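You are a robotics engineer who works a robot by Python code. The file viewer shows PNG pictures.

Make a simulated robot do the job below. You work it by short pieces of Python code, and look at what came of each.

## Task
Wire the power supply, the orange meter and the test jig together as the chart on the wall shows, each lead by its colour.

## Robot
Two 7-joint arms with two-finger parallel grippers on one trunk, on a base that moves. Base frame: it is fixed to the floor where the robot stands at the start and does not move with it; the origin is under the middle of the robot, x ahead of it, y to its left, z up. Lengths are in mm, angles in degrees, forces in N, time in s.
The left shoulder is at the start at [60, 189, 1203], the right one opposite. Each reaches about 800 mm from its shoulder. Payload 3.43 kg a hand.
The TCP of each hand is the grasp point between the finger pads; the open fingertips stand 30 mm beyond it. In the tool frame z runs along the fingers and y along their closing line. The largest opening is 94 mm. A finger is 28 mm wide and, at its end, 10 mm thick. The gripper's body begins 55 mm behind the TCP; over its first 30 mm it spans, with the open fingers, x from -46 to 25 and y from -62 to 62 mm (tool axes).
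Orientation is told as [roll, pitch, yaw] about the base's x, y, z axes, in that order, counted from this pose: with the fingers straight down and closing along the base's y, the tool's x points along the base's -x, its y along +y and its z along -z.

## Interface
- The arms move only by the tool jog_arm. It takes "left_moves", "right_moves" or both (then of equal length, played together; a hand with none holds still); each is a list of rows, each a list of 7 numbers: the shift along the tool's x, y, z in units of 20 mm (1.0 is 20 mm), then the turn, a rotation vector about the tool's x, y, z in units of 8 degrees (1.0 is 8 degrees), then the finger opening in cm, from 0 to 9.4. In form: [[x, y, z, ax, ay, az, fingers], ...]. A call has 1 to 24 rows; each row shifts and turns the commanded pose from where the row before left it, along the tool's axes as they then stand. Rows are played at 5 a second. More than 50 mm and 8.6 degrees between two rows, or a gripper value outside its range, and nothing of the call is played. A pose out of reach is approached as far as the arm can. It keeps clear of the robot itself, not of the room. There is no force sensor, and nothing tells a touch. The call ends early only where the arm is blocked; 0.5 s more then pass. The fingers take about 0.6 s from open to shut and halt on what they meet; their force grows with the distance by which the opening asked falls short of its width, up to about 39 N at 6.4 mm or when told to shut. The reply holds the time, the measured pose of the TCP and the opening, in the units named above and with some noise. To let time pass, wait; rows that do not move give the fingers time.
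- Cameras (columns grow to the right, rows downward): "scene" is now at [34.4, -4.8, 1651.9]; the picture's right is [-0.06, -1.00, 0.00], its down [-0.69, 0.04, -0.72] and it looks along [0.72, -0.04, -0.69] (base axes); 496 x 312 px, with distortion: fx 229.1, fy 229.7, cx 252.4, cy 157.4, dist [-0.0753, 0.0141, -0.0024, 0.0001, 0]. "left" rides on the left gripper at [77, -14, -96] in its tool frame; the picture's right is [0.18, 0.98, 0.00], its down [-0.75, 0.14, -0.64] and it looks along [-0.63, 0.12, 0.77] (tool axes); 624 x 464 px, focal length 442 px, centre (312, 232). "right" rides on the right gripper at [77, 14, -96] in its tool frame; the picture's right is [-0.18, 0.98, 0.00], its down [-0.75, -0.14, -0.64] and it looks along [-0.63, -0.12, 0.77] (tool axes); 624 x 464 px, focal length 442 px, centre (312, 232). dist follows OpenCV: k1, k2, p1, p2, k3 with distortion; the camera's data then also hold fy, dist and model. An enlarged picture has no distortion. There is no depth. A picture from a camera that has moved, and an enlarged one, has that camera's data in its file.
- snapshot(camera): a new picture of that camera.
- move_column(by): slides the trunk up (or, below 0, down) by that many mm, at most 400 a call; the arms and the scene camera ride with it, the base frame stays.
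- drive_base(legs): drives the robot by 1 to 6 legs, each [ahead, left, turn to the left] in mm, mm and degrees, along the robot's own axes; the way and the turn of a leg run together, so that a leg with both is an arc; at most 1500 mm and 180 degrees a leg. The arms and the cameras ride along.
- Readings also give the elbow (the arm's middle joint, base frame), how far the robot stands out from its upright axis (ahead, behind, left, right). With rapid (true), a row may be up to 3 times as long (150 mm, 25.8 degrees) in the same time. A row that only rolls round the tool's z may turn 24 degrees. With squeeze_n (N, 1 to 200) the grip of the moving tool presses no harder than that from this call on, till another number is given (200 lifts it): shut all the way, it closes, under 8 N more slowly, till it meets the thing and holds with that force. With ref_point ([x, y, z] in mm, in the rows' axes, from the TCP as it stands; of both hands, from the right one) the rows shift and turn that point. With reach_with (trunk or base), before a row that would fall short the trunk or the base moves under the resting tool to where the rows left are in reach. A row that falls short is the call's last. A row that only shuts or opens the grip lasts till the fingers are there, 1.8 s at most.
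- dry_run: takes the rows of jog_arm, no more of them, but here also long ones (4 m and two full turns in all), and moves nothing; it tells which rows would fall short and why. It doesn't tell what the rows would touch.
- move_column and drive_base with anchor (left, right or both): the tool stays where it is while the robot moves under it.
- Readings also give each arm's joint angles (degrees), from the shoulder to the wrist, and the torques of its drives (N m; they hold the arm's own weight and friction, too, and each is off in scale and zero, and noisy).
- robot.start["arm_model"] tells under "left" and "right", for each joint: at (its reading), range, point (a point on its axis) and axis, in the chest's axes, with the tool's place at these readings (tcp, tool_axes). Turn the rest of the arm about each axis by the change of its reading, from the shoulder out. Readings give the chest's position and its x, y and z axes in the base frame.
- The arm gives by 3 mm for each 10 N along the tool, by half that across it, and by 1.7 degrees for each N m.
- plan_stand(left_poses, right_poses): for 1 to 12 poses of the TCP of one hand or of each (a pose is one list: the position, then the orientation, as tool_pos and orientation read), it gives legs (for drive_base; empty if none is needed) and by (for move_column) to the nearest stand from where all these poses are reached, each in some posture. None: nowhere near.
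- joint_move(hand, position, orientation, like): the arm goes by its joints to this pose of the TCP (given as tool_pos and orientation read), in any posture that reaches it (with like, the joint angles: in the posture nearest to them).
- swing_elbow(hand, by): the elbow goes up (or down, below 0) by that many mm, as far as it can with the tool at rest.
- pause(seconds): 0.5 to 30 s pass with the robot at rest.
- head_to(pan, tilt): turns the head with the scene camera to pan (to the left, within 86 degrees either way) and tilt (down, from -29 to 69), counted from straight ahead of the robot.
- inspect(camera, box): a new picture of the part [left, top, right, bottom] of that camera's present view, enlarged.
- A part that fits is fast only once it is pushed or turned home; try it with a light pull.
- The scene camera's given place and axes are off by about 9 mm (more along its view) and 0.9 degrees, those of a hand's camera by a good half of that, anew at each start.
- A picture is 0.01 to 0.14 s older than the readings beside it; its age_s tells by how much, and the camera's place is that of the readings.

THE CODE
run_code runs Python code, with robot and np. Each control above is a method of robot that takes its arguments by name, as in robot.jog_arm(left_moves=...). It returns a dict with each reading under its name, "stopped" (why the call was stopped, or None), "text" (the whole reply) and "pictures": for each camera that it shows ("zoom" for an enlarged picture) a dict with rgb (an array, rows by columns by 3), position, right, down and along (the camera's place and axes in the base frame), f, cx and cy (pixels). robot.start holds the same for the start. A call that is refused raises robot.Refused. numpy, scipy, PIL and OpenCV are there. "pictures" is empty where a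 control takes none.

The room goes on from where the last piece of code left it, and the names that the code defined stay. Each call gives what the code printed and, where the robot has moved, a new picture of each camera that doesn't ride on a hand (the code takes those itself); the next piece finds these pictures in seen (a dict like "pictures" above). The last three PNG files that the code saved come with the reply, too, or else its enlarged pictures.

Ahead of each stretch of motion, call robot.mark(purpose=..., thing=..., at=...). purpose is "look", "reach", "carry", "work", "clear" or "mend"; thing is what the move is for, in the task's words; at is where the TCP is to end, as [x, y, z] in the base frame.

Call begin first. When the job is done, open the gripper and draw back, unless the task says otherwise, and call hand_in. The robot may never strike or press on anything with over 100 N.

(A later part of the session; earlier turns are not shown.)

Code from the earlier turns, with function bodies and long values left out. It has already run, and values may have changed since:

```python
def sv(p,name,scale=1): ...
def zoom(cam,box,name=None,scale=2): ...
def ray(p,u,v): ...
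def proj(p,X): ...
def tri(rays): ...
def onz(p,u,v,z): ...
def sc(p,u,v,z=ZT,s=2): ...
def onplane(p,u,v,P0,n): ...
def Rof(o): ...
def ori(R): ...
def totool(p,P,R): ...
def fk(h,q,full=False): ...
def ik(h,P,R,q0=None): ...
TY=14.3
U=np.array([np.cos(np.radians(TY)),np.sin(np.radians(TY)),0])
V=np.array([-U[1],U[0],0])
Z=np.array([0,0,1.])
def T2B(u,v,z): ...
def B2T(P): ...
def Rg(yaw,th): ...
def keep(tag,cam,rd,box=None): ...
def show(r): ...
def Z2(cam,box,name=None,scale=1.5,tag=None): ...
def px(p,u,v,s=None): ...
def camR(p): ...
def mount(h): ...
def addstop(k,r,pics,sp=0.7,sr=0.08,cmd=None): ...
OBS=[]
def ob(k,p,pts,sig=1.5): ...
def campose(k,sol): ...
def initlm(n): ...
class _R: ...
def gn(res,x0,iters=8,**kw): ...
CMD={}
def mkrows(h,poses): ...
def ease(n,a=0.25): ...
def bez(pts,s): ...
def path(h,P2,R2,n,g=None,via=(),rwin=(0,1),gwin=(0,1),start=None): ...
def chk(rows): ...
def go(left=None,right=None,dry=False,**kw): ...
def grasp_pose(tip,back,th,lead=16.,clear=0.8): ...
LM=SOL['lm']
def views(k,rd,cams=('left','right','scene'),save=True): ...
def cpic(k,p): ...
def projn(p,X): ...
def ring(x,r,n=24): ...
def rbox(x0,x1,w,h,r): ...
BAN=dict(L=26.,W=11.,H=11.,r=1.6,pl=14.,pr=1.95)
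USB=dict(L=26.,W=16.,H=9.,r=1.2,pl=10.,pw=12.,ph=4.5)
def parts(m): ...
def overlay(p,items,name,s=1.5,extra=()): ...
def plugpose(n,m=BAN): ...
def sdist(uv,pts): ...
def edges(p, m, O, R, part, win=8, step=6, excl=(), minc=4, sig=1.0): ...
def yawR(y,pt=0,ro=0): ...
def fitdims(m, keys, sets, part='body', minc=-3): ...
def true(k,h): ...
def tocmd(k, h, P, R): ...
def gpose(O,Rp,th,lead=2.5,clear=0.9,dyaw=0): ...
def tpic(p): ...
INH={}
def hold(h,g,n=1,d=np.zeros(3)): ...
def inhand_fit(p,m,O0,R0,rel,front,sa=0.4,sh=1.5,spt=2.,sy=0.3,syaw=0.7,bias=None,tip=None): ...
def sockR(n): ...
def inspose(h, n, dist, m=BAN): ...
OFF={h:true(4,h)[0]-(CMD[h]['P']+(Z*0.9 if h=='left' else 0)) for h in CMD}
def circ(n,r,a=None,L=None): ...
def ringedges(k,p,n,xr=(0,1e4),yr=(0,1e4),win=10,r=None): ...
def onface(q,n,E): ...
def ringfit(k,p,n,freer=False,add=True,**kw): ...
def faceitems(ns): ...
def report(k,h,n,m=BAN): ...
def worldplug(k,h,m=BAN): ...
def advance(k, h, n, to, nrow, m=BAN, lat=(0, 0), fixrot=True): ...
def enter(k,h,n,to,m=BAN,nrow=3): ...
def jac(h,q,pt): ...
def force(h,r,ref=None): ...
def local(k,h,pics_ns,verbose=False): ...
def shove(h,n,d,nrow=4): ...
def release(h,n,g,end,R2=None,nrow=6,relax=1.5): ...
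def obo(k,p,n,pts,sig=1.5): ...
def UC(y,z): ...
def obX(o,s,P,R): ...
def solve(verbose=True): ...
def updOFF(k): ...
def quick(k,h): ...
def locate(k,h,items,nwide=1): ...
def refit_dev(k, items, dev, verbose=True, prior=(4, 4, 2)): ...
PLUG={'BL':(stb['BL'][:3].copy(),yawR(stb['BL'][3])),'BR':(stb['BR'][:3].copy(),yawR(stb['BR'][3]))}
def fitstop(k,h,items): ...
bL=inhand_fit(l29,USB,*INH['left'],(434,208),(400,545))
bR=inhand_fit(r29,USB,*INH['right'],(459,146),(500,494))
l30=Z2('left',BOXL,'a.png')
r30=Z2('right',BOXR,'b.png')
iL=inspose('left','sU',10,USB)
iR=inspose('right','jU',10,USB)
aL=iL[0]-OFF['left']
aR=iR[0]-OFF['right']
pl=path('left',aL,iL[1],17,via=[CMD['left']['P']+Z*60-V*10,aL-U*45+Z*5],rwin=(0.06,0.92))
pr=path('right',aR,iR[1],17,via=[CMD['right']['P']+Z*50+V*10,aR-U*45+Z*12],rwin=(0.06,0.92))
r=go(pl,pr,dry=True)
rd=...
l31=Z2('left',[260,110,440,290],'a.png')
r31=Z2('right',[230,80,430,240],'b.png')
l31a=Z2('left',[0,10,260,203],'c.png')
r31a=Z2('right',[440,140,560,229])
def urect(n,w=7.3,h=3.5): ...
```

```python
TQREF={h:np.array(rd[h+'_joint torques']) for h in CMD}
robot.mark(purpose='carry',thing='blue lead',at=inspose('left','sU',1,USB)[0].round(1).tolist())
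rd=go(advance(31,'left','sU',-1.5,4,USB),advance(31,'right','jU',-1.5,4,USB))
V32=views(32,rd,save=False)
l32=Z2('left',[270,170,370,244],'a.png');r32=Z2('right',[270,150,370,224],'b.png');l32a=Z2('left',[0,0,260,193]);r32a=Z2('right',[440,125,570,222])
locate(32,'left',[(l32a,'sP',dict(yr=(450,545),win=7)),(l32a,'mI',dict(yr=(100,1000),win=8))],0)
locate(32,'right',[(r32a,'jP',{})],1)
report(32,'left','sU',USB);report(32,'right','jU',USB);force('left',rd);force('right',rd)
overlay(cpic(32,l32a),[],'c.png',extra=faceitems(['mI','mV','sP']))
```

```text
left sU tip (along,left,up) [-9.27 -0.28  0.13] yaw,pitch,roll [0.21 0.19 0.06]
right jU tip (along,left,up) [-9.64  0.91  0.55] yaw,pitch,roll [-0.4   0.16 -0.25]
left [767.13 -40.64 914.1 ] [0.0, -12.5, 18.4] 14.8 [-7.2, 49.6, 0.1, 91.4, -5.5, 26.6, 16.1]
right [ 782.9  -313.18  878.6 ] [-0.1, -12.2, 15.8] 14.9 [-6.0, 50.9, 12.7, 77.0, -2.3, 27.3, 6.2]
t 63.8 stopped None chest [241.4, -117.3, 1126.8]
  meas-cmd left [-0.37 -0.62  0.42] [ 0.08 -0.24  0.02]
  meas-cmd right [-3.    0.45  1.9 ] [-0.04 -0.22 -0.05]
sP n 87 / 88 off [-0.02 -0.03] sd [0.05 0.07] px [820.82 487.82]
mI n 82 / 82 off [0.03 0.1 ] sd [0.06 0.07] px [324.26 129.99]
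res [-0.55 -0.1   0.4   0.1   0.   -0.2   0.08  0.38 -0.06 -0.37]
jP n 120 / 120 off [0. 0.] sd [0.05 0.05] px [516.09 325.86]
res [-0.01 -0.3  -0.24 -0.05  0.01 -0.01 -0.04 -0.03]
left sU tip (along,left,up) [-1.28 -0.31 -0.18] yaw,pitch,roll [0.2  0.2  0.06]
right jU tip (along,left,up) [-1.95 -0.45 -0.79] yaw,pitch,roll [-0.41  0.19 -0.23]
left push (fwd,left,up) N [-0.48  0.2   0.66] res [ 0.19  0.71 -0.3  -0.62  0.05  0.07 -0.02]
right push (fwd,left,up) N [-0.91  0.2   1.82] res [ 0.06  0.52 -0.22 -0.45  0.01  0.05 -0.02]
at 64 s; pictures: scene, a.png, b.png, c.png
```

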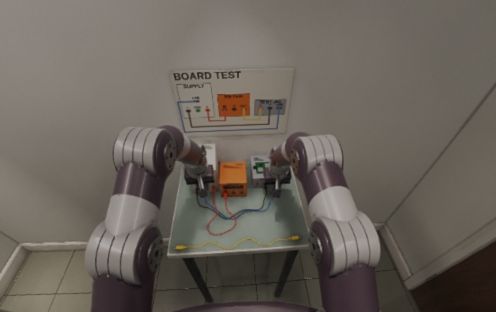

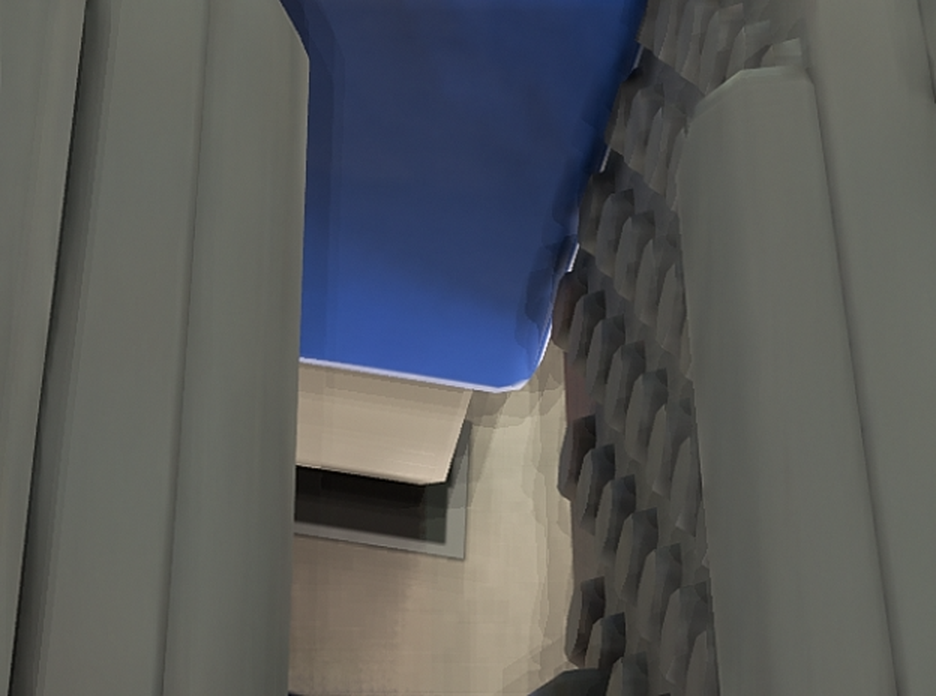

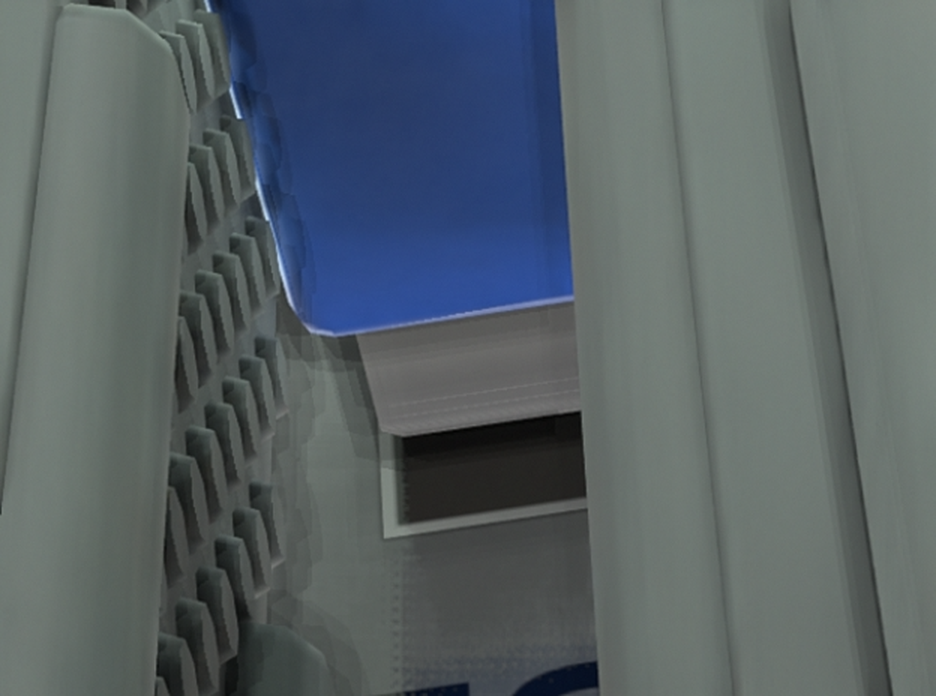

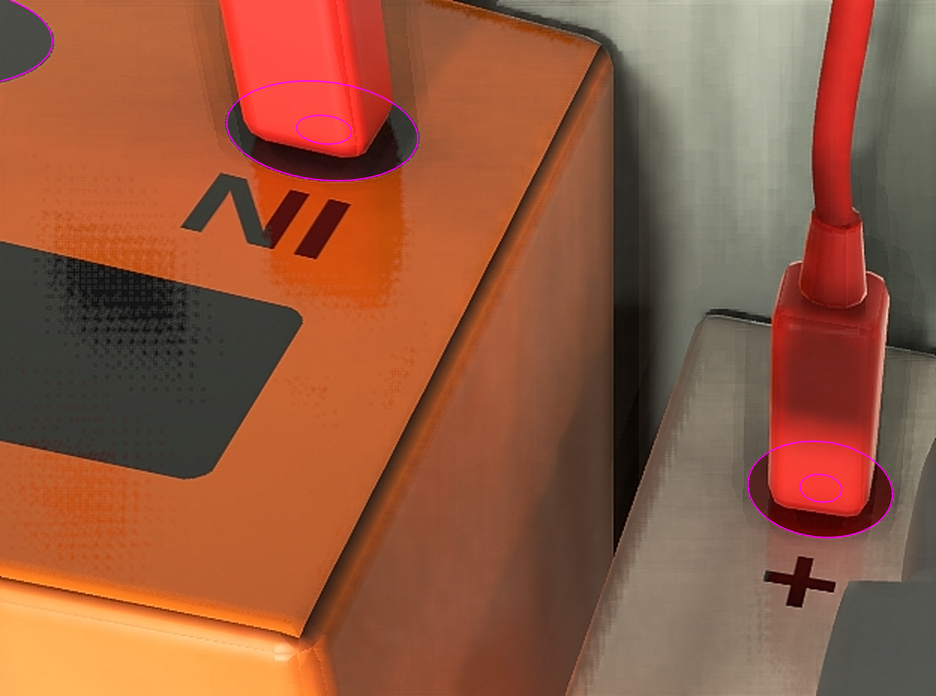

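```python
obo(32,l32,'sU',[(UC(1,1),(464,560))],2);obo(32,r32,'jU',[(UC(-1,1),(385,539))],2)
print(quick(32,'left'),quick(32,'right'))
TQREF={h:np.array(rd[h+'_joint torques']) for h in CMD}
robot.mark(purpose='work',thing='blue lead',at=inspose('left','sU',-9,USB)[0].round(1).tolist())
pl=enter(32,'left','sU',3.5,USB);pr=enter(32,'right','jU',3.5,USB);pr=[(a-Z*0.25,b,c) for a,b,c in pr]
rd=go(pl,pr)
V33=views(33,rd,save=False)
l33=Z2('left',[270,170,370,244],'a.png');r33=Z2('right',[270,150,370,224],'b.png');l33a=Z2('left',[0,0,260,193]);r33a=Z2('right',[440,115,580,219])
locate(33,'left',[(l33a,'sP',dict(yr=(435,545),win=7)),(l33a,'mI',dict(yr=(80,1000),win=8))],0)
locate(33,'right',[(r33a,'jP',{})],1)
report(33,'left','sU',USB);report(33,'right','jU',USB);force('left',rd);force('right',rd)
```

```text
[-0.7  -0.05  0.61  0.05  0.03 -0.26 -0.26  0.1   0.07 -0.31  0.22  0.24] [-0.18 -0.46 -0.04 -0.07  0.    0.04  0.03 -0.09 -0.1   0.07]
left sU tip (along,left,up) [-1.37 -0.25 -0.03] yaw,pitch,roll [0.2  0.2  0.06]
right jU tip (along,left,up) [-2.09 -0.53 -0.65] yaw,pitch,roll [-0.41  0.19 -0.24]
left [770.38 -40.02 916.  ] [-0.1, -12.4, 18.3] 14.8 [-6.9, 50.3, -0.2, 90.3, -5.0, 27.4, 15.3]
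right [ 787.27 -313.47  879.6 ] [-0.1, -12.1, 15.8] 14.9 [-6.1, 51.8, 12.0, 75.6, -2.2, 28.5, 6.2]
t 65.0 stopped None chest [240.0, -117.2, 1126.5]
  meas-cmd left [-1.95 -0.6   2.29] [-0.05 -0.17 -0.1 ]
  meas-cmd right [-4.22 -0.51  2.5 ] [-0.07 -0.13 -0.05]
sP n 83 / 84 off [-0.01 -0.08] sd [0.05 0.07] px [818.35 465.34]
mI n 72 / 72 off [0.   0.01] sd [0.06 0.07] px [314.79  98.03]
res [ 0.32  0.59  0.5   0.15 -0.11 -0.07 -0.04  0.31  0.09 -0.2 ]
jP n 111 / 120 off [-0.01 -0.  ] sd [0.05 0.05] px [466.75 302.78]
res [-0.66  0.81 -0.    0.04  0.04  0.1   0.12 -0.05]
left sU tip (along,left,up) [1.57 0.23 0.31] yaw,pitch,roll [ 0.09  0.08 -0.04]
right jU tip (along,left,up) [1.56 0.27 0.87] yaw,pitch,roll [-0.43  0.07 -0.27]
left push (fwd,left,up) N [ 3.93  1.83 -2.74] res [ 0.4   0.01 -0.09  0.06  0.09 -0.01 -0.01]
right push (fwd,left,up) N [ 4.09 -1.64 -2.8 ] res [-0.14  0.06 -0.05 -0.01 -0.01  0.    0.09]
at 65 s; pictures: scene, a.png, b.png
```

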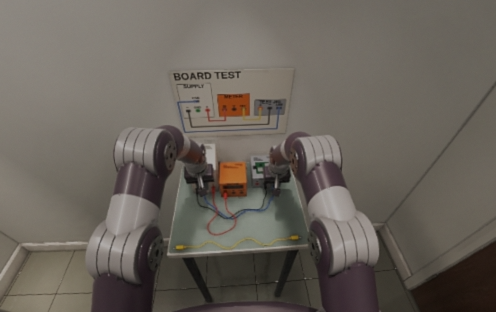

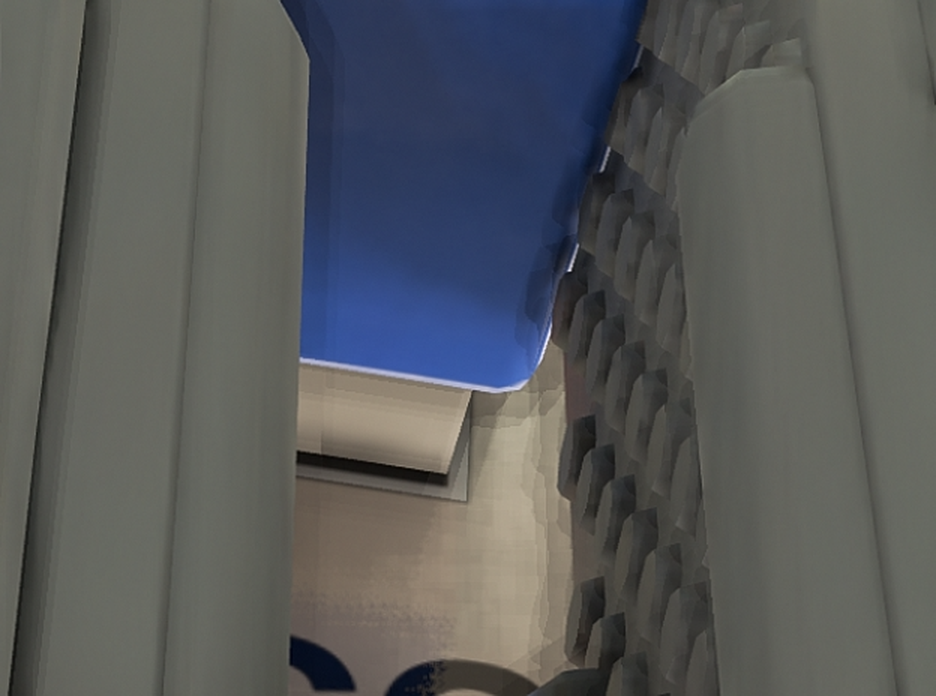

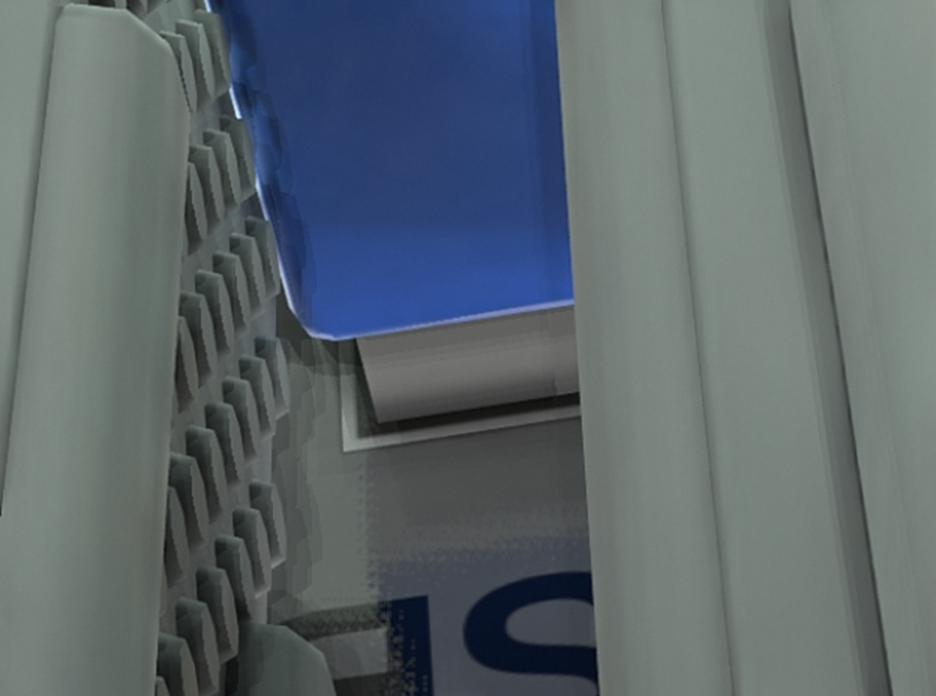

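```python
rd=go(shove('left','sU',[6,-0.3,0.3],3),shove('right','jU',[6,0.3,0.5],3))
def usbcheck(k):
    views(k,rd,save=False)
    l=Z2('left',[270,150,390,239],'a.png');r=Z2('right',[260,130,380,219],'b.png');la_=Z2('left',[110,60,270,179]);ra_=Z2('right',[440,100,590,212])
    locate(k,'left',[(la_,'sP',dict(win=12))],0);locate(k,'right',[(ra_,'jP',{})],1)
    report(k,'left','sU',USB);report(k,'right','jU',USB);force('left',rd);force('right',rd);return l,r
l34,r34=usbcheck(34)
```

```text
left [771.74 -39.96 915.5 ] [0.0, -11.8, 18.4] 14.8 [-6.9, 51.3, -0.7, 88.6, -4.6, 29.2, 14.9]
right [ 792.44 -312.21  879.3 ] [-0.1, -11.4, 15.8] 14.9 [-6.0, 53.4, 11.1, 73.4, -1.9, 30.7, 5.8]
t 66.0 stopped None chest [239.9, -118.4, 1126.6]
  meas-cmd left [-6.6  -0.66  1.49] [-0.14  0.43  0.02]
  meas-cmd right [-5.03  0.29  1.7 ] [-0.26  0.55 -0.05]
sP n 88 / 93 off [-0.   -0.04] sd [0.05 0.06] px [690.88 376.61]
res [ 0.4   0.3   0.37  0.02 -0.08  0.04  0.01  0.09]
jP n 120 / 120 off [-0.01  0.01] sd [0.05 0.05] px [448.35 311.1 ]
res [-0.78  0.49 -0.27 -0.01  0.05  0.1   0.08 -0.09]
left sU tip (along,left,up) [4.24 0.01 0.51] yaw,pitch,roll [ 0.21 -0.44  0.01]
right jU tip (along,left,up) [6.86 0.65 0.26] yaw,pitch,roll [-0.44 -0.6  -0.26]
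left push (fwd,left,up) N [11.54  1.52 -2.48] res [ 0.67 -0.4  -0.08  0.58  0.13 -0.05 -0.02]
right push (fwd,left,up) N [ 6.99  0.68 -1.98] res [-0.07 -0.82  0.43  0.54 -0.01 -0.06  0.02]
at 66 s; pictures: scene, a.png, b.png
```

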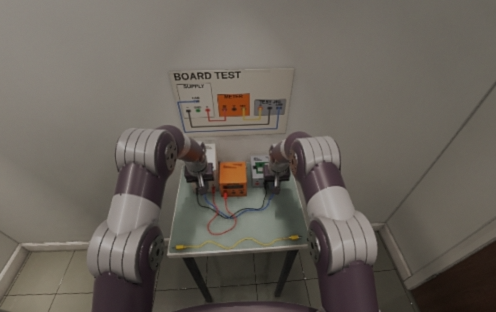

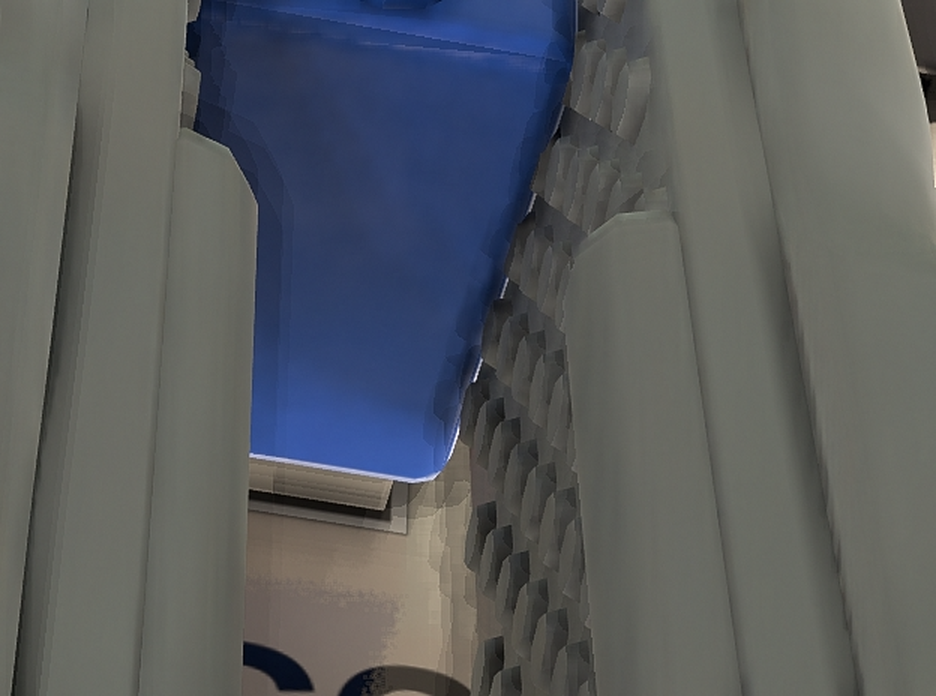

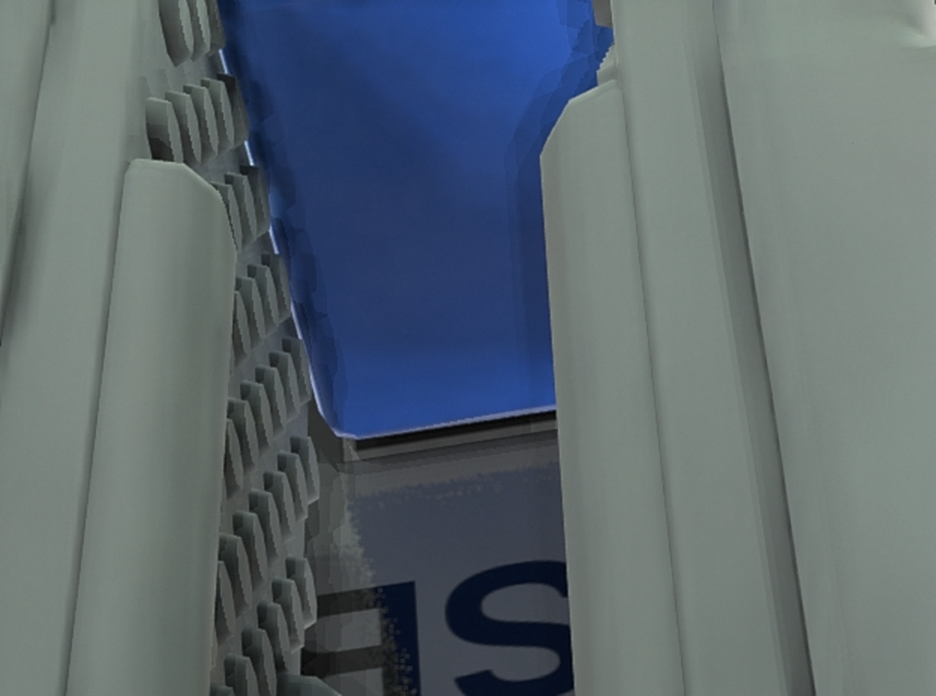

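```python
rd=go(shove('left','sU',[4,0,0],3),shove('right','jU',[4.5,0,0],3))
l35,r35=usbcheck(35)
```

```text
left [776.06 -40.85 916.  ] [0.0, -12.0, 18.3] 14.8 [-6.8, 52.1, -0.9, 87.6, -4.6, 29.6, 14.8]
right [ 794.91 -312.63  880.1 ] [-0.1, -11.1, 15.8] 14.9 [-5.9, 54.2, 10.6, 72.3, -1.8, 31.8, 5.6]
t 66.8 stopped None chest [237.9, -119.9, 1125.8]
  meas-cmd left [-6.28 -1.84  1.99] [-0.08  0.24 -0.08]
  meas-cmd right [-7.06 -0.25  2.5 ] [-0.34  0.83 -0.05]
sP n 88 / 93 off [-0.02 -0.06] sd [0.05 0.06] px [693.37 326.86]
res [ 0.47  1.13  0.51  0.11 -0.09  0.08  0.09  0.14]
jP n 120 / 120 off [-0.01  0.01] sd [0.05 0.05] px [454.13 286.82]
res [-0.57  0.53 -0.08  0.02  0.03  0.08  0.08 -0.05]
left sU tip (along,left,up) [ 8.42 -0.01  0.41] yaw,pitch,roll [ 0.2  -0.29  0.01]
right jU tip (along,left,up) [8.65 0.64 0.24] yaw,pitch,roll [-0.36 -0.91 -0.25]
left push (fwd,left,up) N [ 9.12  1.29 -3.35] res [ 0.38 -0.63  0.06  0.73  0.07 -0.07 -0.  ]
right push (fwd,left,up) N [10.96  0.97 -2.22] res [ 0.25 -0.87  0.3   0.76  0.05 -0.07  0.03]
at 67 s; pictures: scene, a.png, b.png
```

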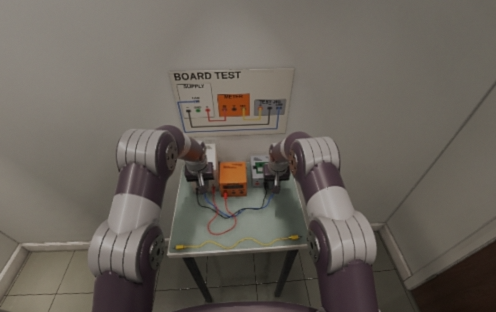

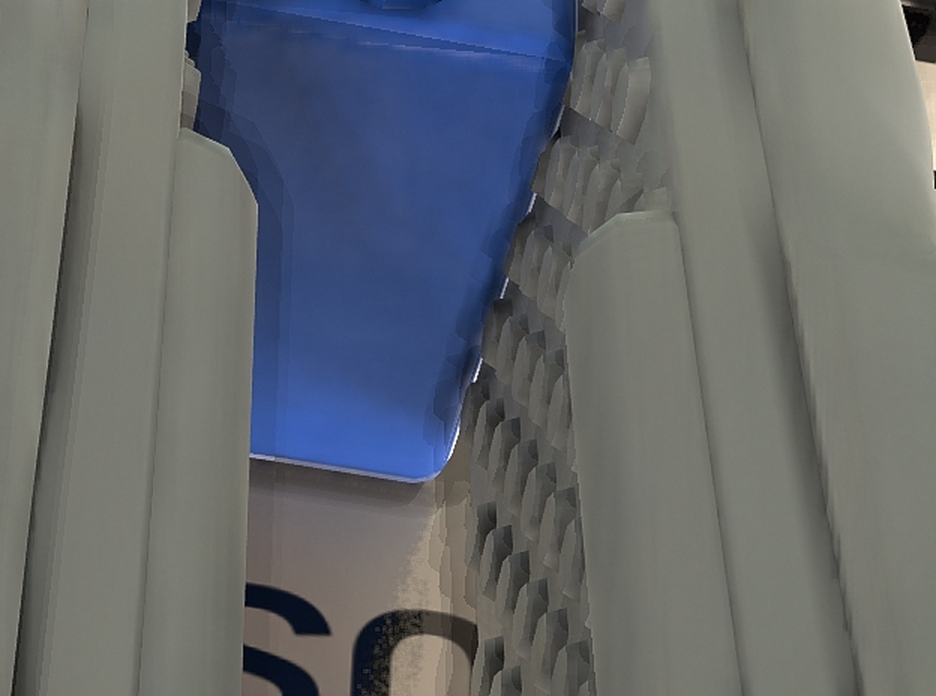

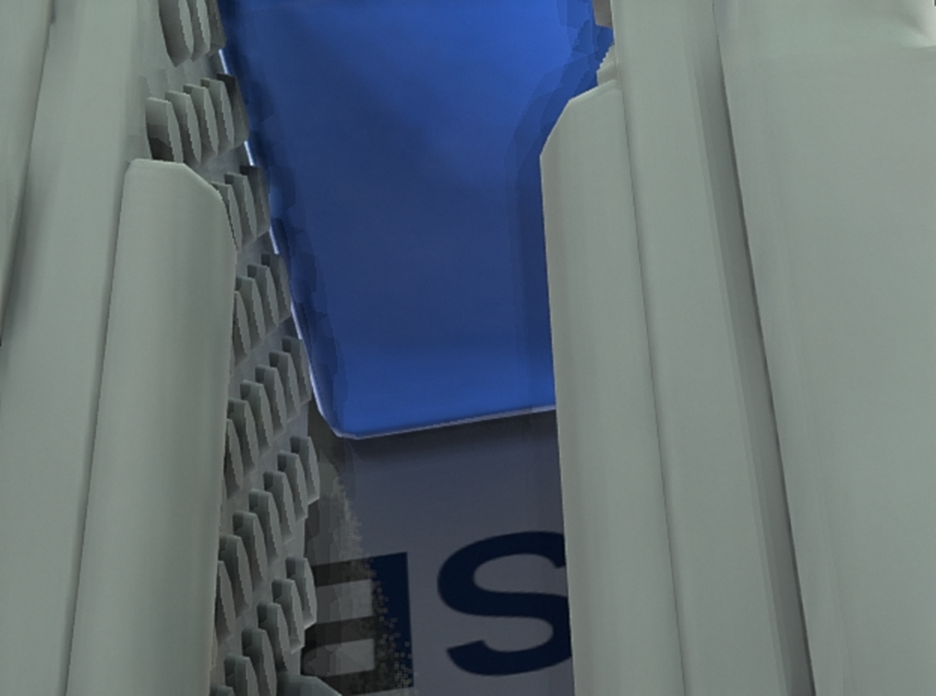

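```python
rd=go(shove('left','sU',[4,0,0],2),shove('right','jU',[2.5,0,0],2))
l36,r36=usbcheck(36)
```

```text
left [776.47 -40.85 916.3 ] [0.2, -11.4, 18.4] 14.8 [-6.7, 53.0, -1.3, 86.2, -4.2, 31.1, 14.4]
right [ 795.1  -312.68  880.2 ] [0.0, -10.8, 15.9] 14.9 [-5.9, 54.9, 10.3, 71.5, -1.6, 32.6, 5.4]
t 67.7 stopped None chest [235.4, -119.6, 1125.3]
  meas-cmd left [-9.85 -2.12  2.29] [-0.08  0.87  0.06]
  meas-cmd right [-9.37 -0.37  2.6 ] [-0.33  1.15  0.07]
sP n 89 / 93 off [-0.01 -0.03] sd [0.05 0.06] px [692.39 330.32]
res [ 0.27  0.52  0.28  0.05 -0.05  0.04  0.04  0.08]
jP n 120 / 120 off [-0.    0.03] sd [0.05 0.05] px [454.15 286.56]
res [-0.65 -0.56 -0.98 -0.15  0.04  0.08 -0.07 -0.16]
left sU tip (along,left,up) [ 8.61 -0.06  0.2 ] yaw,pitch,roll [ 0.27 -0.84  0.14]
right jU tip (along,left,up) [8.37 0.48 0.52] yaw,pitch,roll [-0.29 -1.15 -0.18]
left push (fwd,left,up) N [19.03  0.81 -4.39] res [ 0.8  -0.69 -0.11  0.98  0.15 -0.09 -0.  ]
right push (fwd,left,up) N [13.94  0.63 -3.06] res [ 0.31 -0.38 -0.18  0.71  0.06 -0.05  0.01]
at 68 s; pictures: scene, a.png, b.png
```

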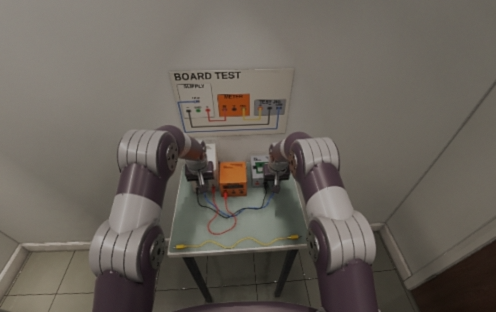

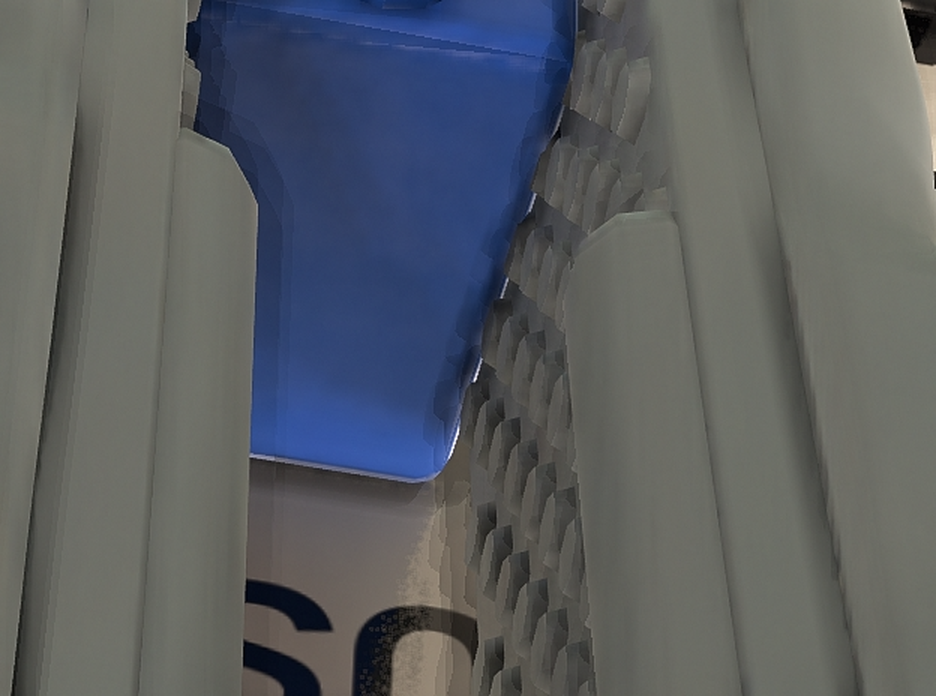

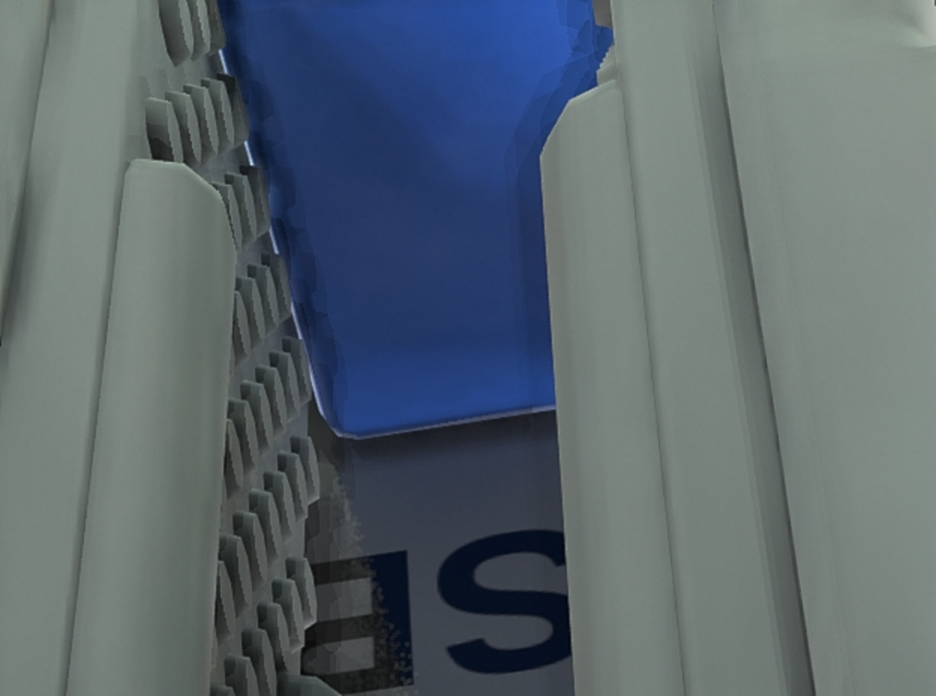

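```python
rd=go(shove('left','sU',[-10.2,0,0],4),shove('right','jU',[-9.4,0,0],4))
l37,r37=usbcheck(37)
```

```text
left [775.91 -41.02 915.8 ] [0.0, -12.5, 18.4] 14.8 [-7.0, 51.0, -0.4, 88.9, -5.4, 28.2, 15.8]
right [ 794.57 -312.75  879.7 ] [-0.1, -11.9, 15.9] 14.9 [-5.9, 52.7, 11.5, 74.1, -1.9, 29.7, 5.8]
t 68.8 stopped None chest [241.0, -117.4, 1126.6]
  meas-cmd left [-0.24 -1.57  1.79] [ 0.08 -0.24  0.02]
  meas-cmd right [-0.5  -0.19  2.1 ] [-0.12  0.06  0.05]
sP n 89 / 93 off [-0.02  0.01] sd [0.05 0.06] px [692.81 322.76]
res [-0.32  1.06 -0.13  0.13  0.05  0.05  0.15  0.01]
jP n 120 / 120 off [-0.01 -0.  ] sd [0.05 0.05] px [455.   286.67]
res [-0.47  0.96  0.25  0.08  0.02  0.07  0.13 -0.01]
left sU tip (along,left,up) [8.18 0.04 0.71] yaw,pitch,roll [0.29 0.28 0.05]
right jU tip (along,left,up) [8.35 0.44 0.65] yaw,pitch,roll [-0.32 -0.11 -0.22]
left push (fwd,left,up) N [-1.82 -2.69  0.18] res [-0.83 -0.63  0.41  0.43 -0.18 -0.04  0.03]
right push (fwd,left,up) N [ 3.12  0.56 -2.38] res [ 0.01 -0.65  0.36  0.41  0.02 -0.05  0.09]
at 69 s; pictures: scene, a.png, b.png
```

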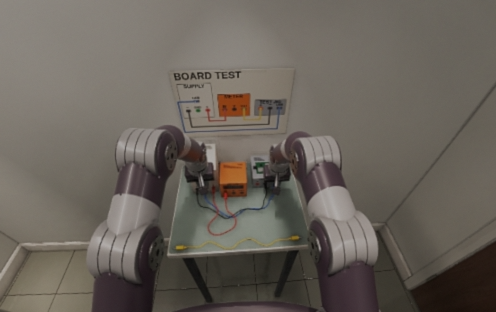

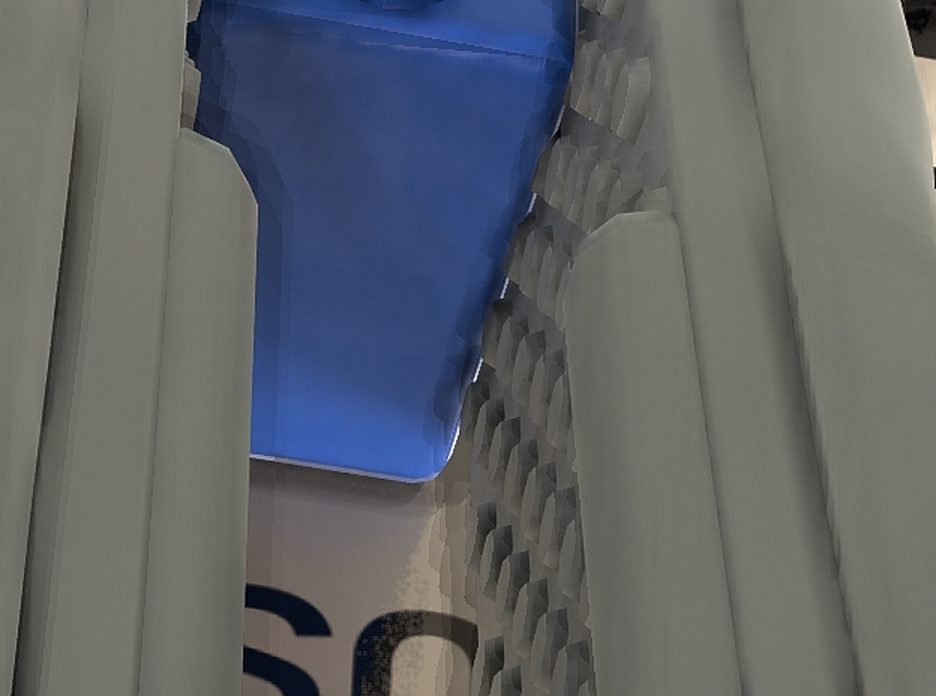

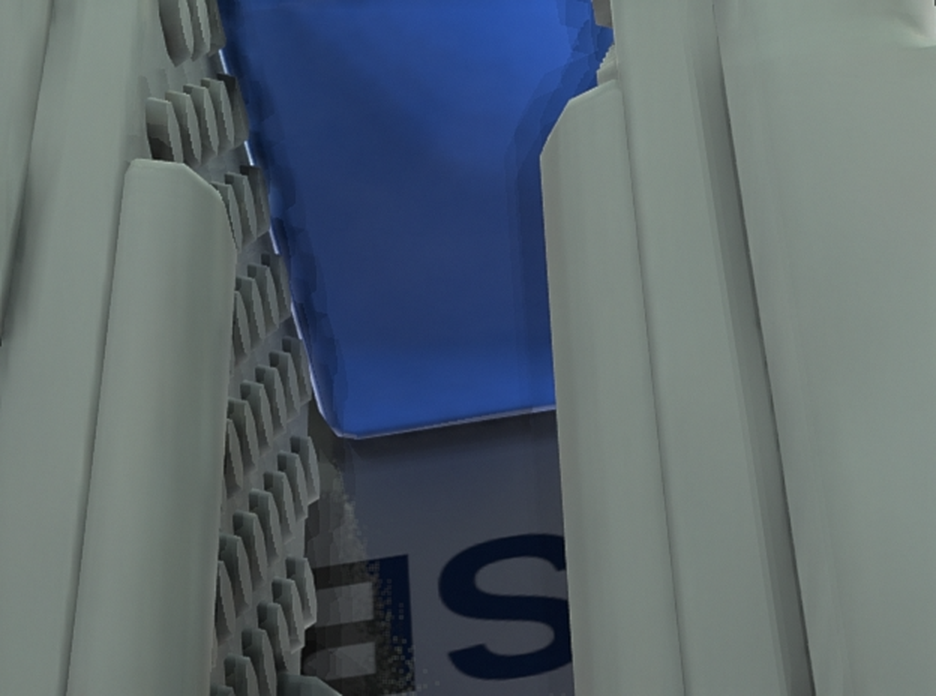

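```python
rd=go(shove('left','sU',[-0.9,0.3,0],2),shove('right','jU',[-2.2,0,0],2))
l38,r38=usbcheck(38)
```

```text
left [775.74 -40.87 915.7 ] [0.0, -12.7, 18.4] 14.8 [-6.9, 50.6, -0.2, 89.3, -5.2, 27.7, 15.5]
right [ 794.08 -313.04  879.9 ] [0.1, -12.3, 15.8] 14.9 [-6.0, 52.2, 11.8, 74.7, -2.0, 28.8, 5.9]
t 69.3 stopped None chest [241.8, -117.1, 1126.6]
  meas-cmd left [ 0.51 -1.65  1.69] [ 0.14 -0.43  0.02]
  meas-cmd right [ 1.21 -0.42  2.3 ] [ 0.18 -0.27 -0.01]
sP n 90 / 93 off [-0.02 -0.01] sd [0.05 0.06] px [693.81 322.41]
res [-0.19  1.17 -0.02  0.13  0.03  0.06  0.15  0.03]
jP n 120 / 120 off [-0.    0.01] sd [0.05 0.05] px [454.81 286.69]
res [-0.4  -0.03 -0.36 -0.05  0.03  0.05 -0.   -0.07]
left sU tip (along,left,up) [ 8.27 -0.01  0.57] yaw,pitch,roll [ 0.24  0.38 -0.01]
right jU tip (along,left,up) [8.26 0.42 0.69] yaw,pitch,roll [-0.34  0.28 -0.14]
left push (fwd,left,up) N [-5.62  0.11  1.27] res [-0.38 -0.31  0.32  0.04 -0.08 -0.01  0.03]
right push (fwd,left,up) N [-2.88  0.22 -1.52] res [-0.37 -0.13  0.24 -0.12 -0.07  0.    0.06]
at 69 s; pictures: scene, a.png, b.png
```

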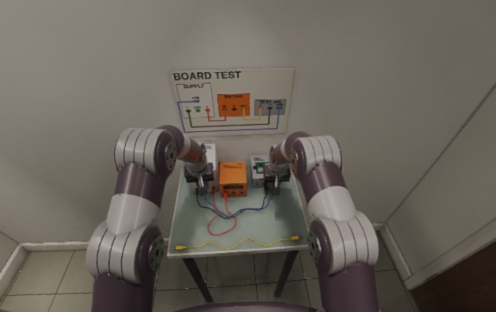

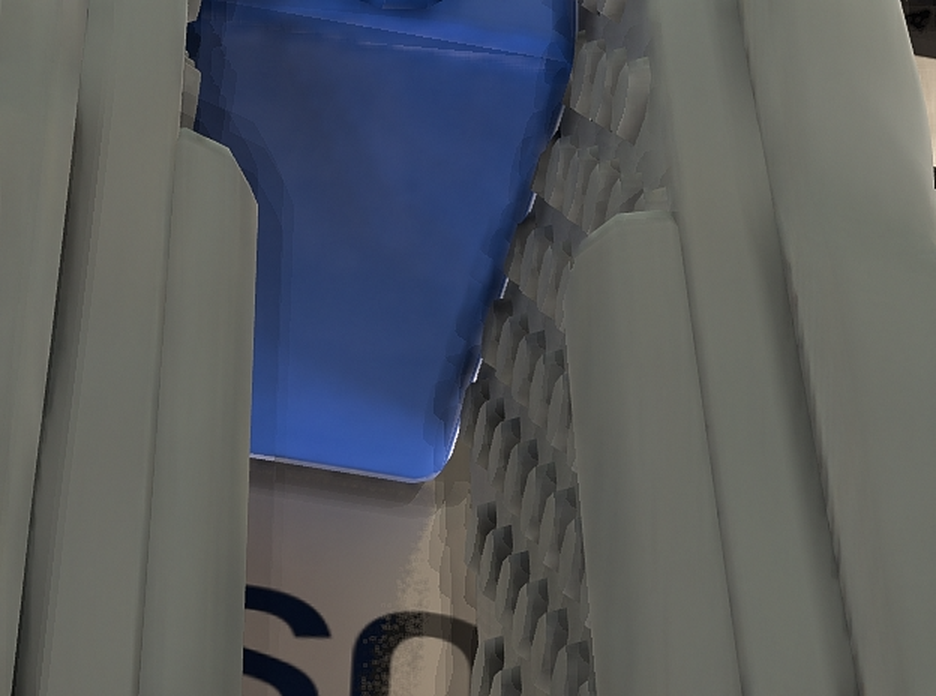

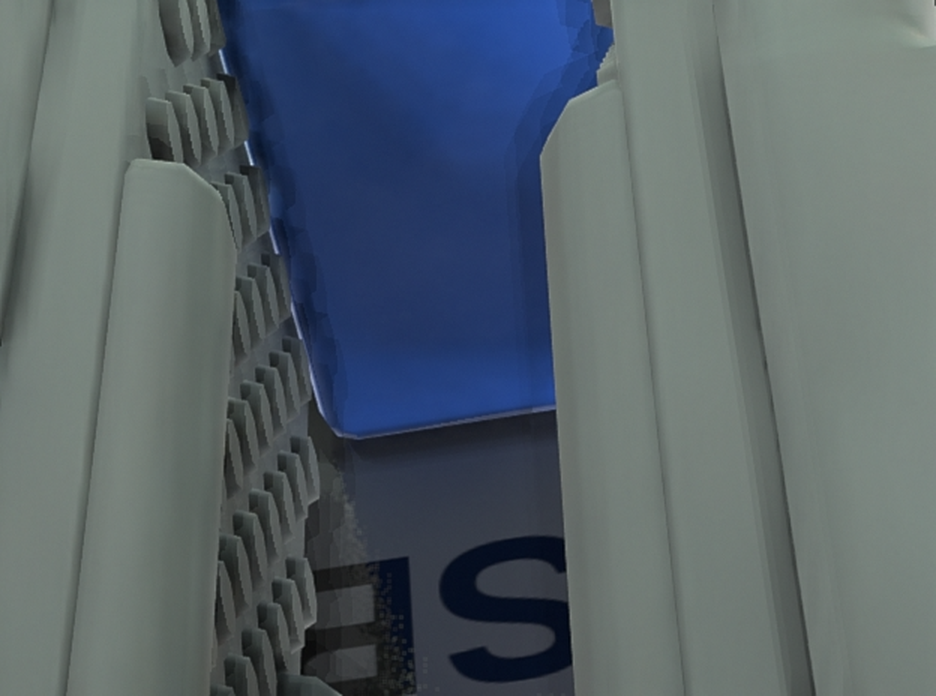

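```python
OBS[:]=[o for o in OBS if o['k'][0]<25]
gL=gpose(*PLUG['YL'],15,lead=3);gR=gpose(*PLUG['YR'],15,lead=3)
print(B2T(gL[0]),ori(gL[1]),B2T(gR[0]),ori(gR[1]))
aL=gL[0]+Z*28-OFF['left'];aR=gR[0]+Z*28-OFF['right']
def rel2(h,n,g,end,R2,nrow,up,relax=1.8):
    Rs=sockR(n);P0=CMD[h]['P']+Rs[:,0]*relax;R0=CMD[h]['R']
    return [(P0,R0,g)]*2+path(h,end,R2,nrow,via=[P0+Z*up-Rs[:,0]*15,end+Z*(up*0.5)+U*60,end+Z*30],start=(P0,R0,g),rwin=(0.14,0.97))
pl=rel2('left','sU',2.4,aL,gL[1],18,70);pr=rel2('right','jU',2.4,aR,gR[1],18,80)
for a,b in list(zip(pl,pr))[1::1]: print(B2T(a[0]),round(ori(a[1])[2]-TY),B2T(b[0]),round(ori(b[1])[2]-TY))
r=go(pl,pr,dry=True)
```

```text
[567.01  19.29 853.84] [  0.   -15.   107.31] [ 585.83 -354.79  853.84] [  0.   -15.   -73.08]
[777.02 -39.09 914.01] 4 [ 794.67 -312.57  877.6 ] 2
[776.48 -39.1  916.26] 4 [ 794.13 -312.6   880.19] 2
[774.31 -38.85 922.35] 4 [ 791.97 -312.88  887.39] 2
[769.   -37.59 930.49] 4 [ 786.69 -313.92  897.67] 2
[758.51 -34.36 938.18] 4 [ 776.29 -316.35  908.8 ] 2
[741.47 -28.57 942.79] 11 [ 759.42 -320.56  918.15] -5
[720.78 -21.35 943.08] 19 [ 738.93 -325.71  923.45] -13
[698.25 -13.62 940.14] 27 [ 716.62 -331.18  925.33] -21
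[675.12  -5.98 935.06] 35 [ 693.71 -336.56  924.62] -29
[652.5    1.06 928.71] 43 [ 671.29 -341.49  921.98] -37
[631.32   7.14 921.75] 50 [ 650.28 -345.75  917.98] -45
[612.37  12.03 914.63] 58 [ 631.48 -349.16  913.  ] -53
[596.32  15.64 907.6 ] 66 [ 615.52 -351.67  907.32] -61
[583.65  17.98 900.67] 74 [ 602.92 -353.3   901.07] -69
[574.91  19.2  893.87] 82 [ 594.22 -354.15  894.44] -76
[570.6   19.6  888.14] 88 [ 589.92 -354.43  888.64] -83
[569.    19.68 883.74] 93 [ 588.32 -354.49  884.17] -87
[568.64  19.69 880.92] 93 [ 587.95 -354.49  881.32] -87
[568.61  19.69 879.94] 93 [ 587.93 -354.49  880.34] -87
[(np.float64(24.875256276066786), np.float64(7.939521391721292)), (np.float64(23.538949500774244), np.float64(7.938347768043423))]
every row is in reach
at 69 s; pictures: scene
```

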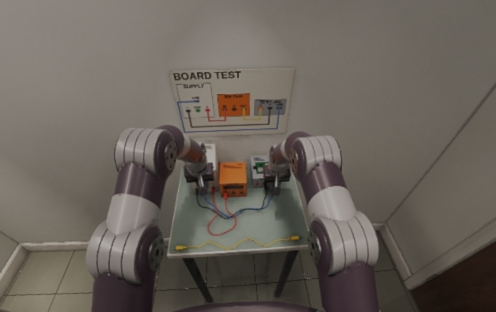

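```python
robot.mark(purpose='reach',thing='yellow lead',at=gL[0].round(1).tolist())
rd=go(pl,pr)
V39=views(39,rd)
s39=Z2('scene',[172,160,302,242],'s.png',2)
```

```text
left [567.05  19.75 882.2 ] [0.1, -14.9, 107.1] 23.9 [-8.8, 24.2, 30.9, 112.1, -43.4, 21.5, 143.6]
right [ 586.3 -354.5  882. ] [-0.2, -15.0, -73.0] 23.7 [-11.0, 17.5, 44.4, 98.6, -35.4, 26.2, 131.0]
t 73.6 stopped None chest [240.0, -116.3, 1129.6]
  meas-cmd left [-1.56  0.06  2.26] [-0.12  0.06 -0.19]
  meas-cmd right [-1.63 -0.01  1.66] [-0.06  0.18  0.03]
at 74 s; pictures: scene, l.png, r.png, s.png
```

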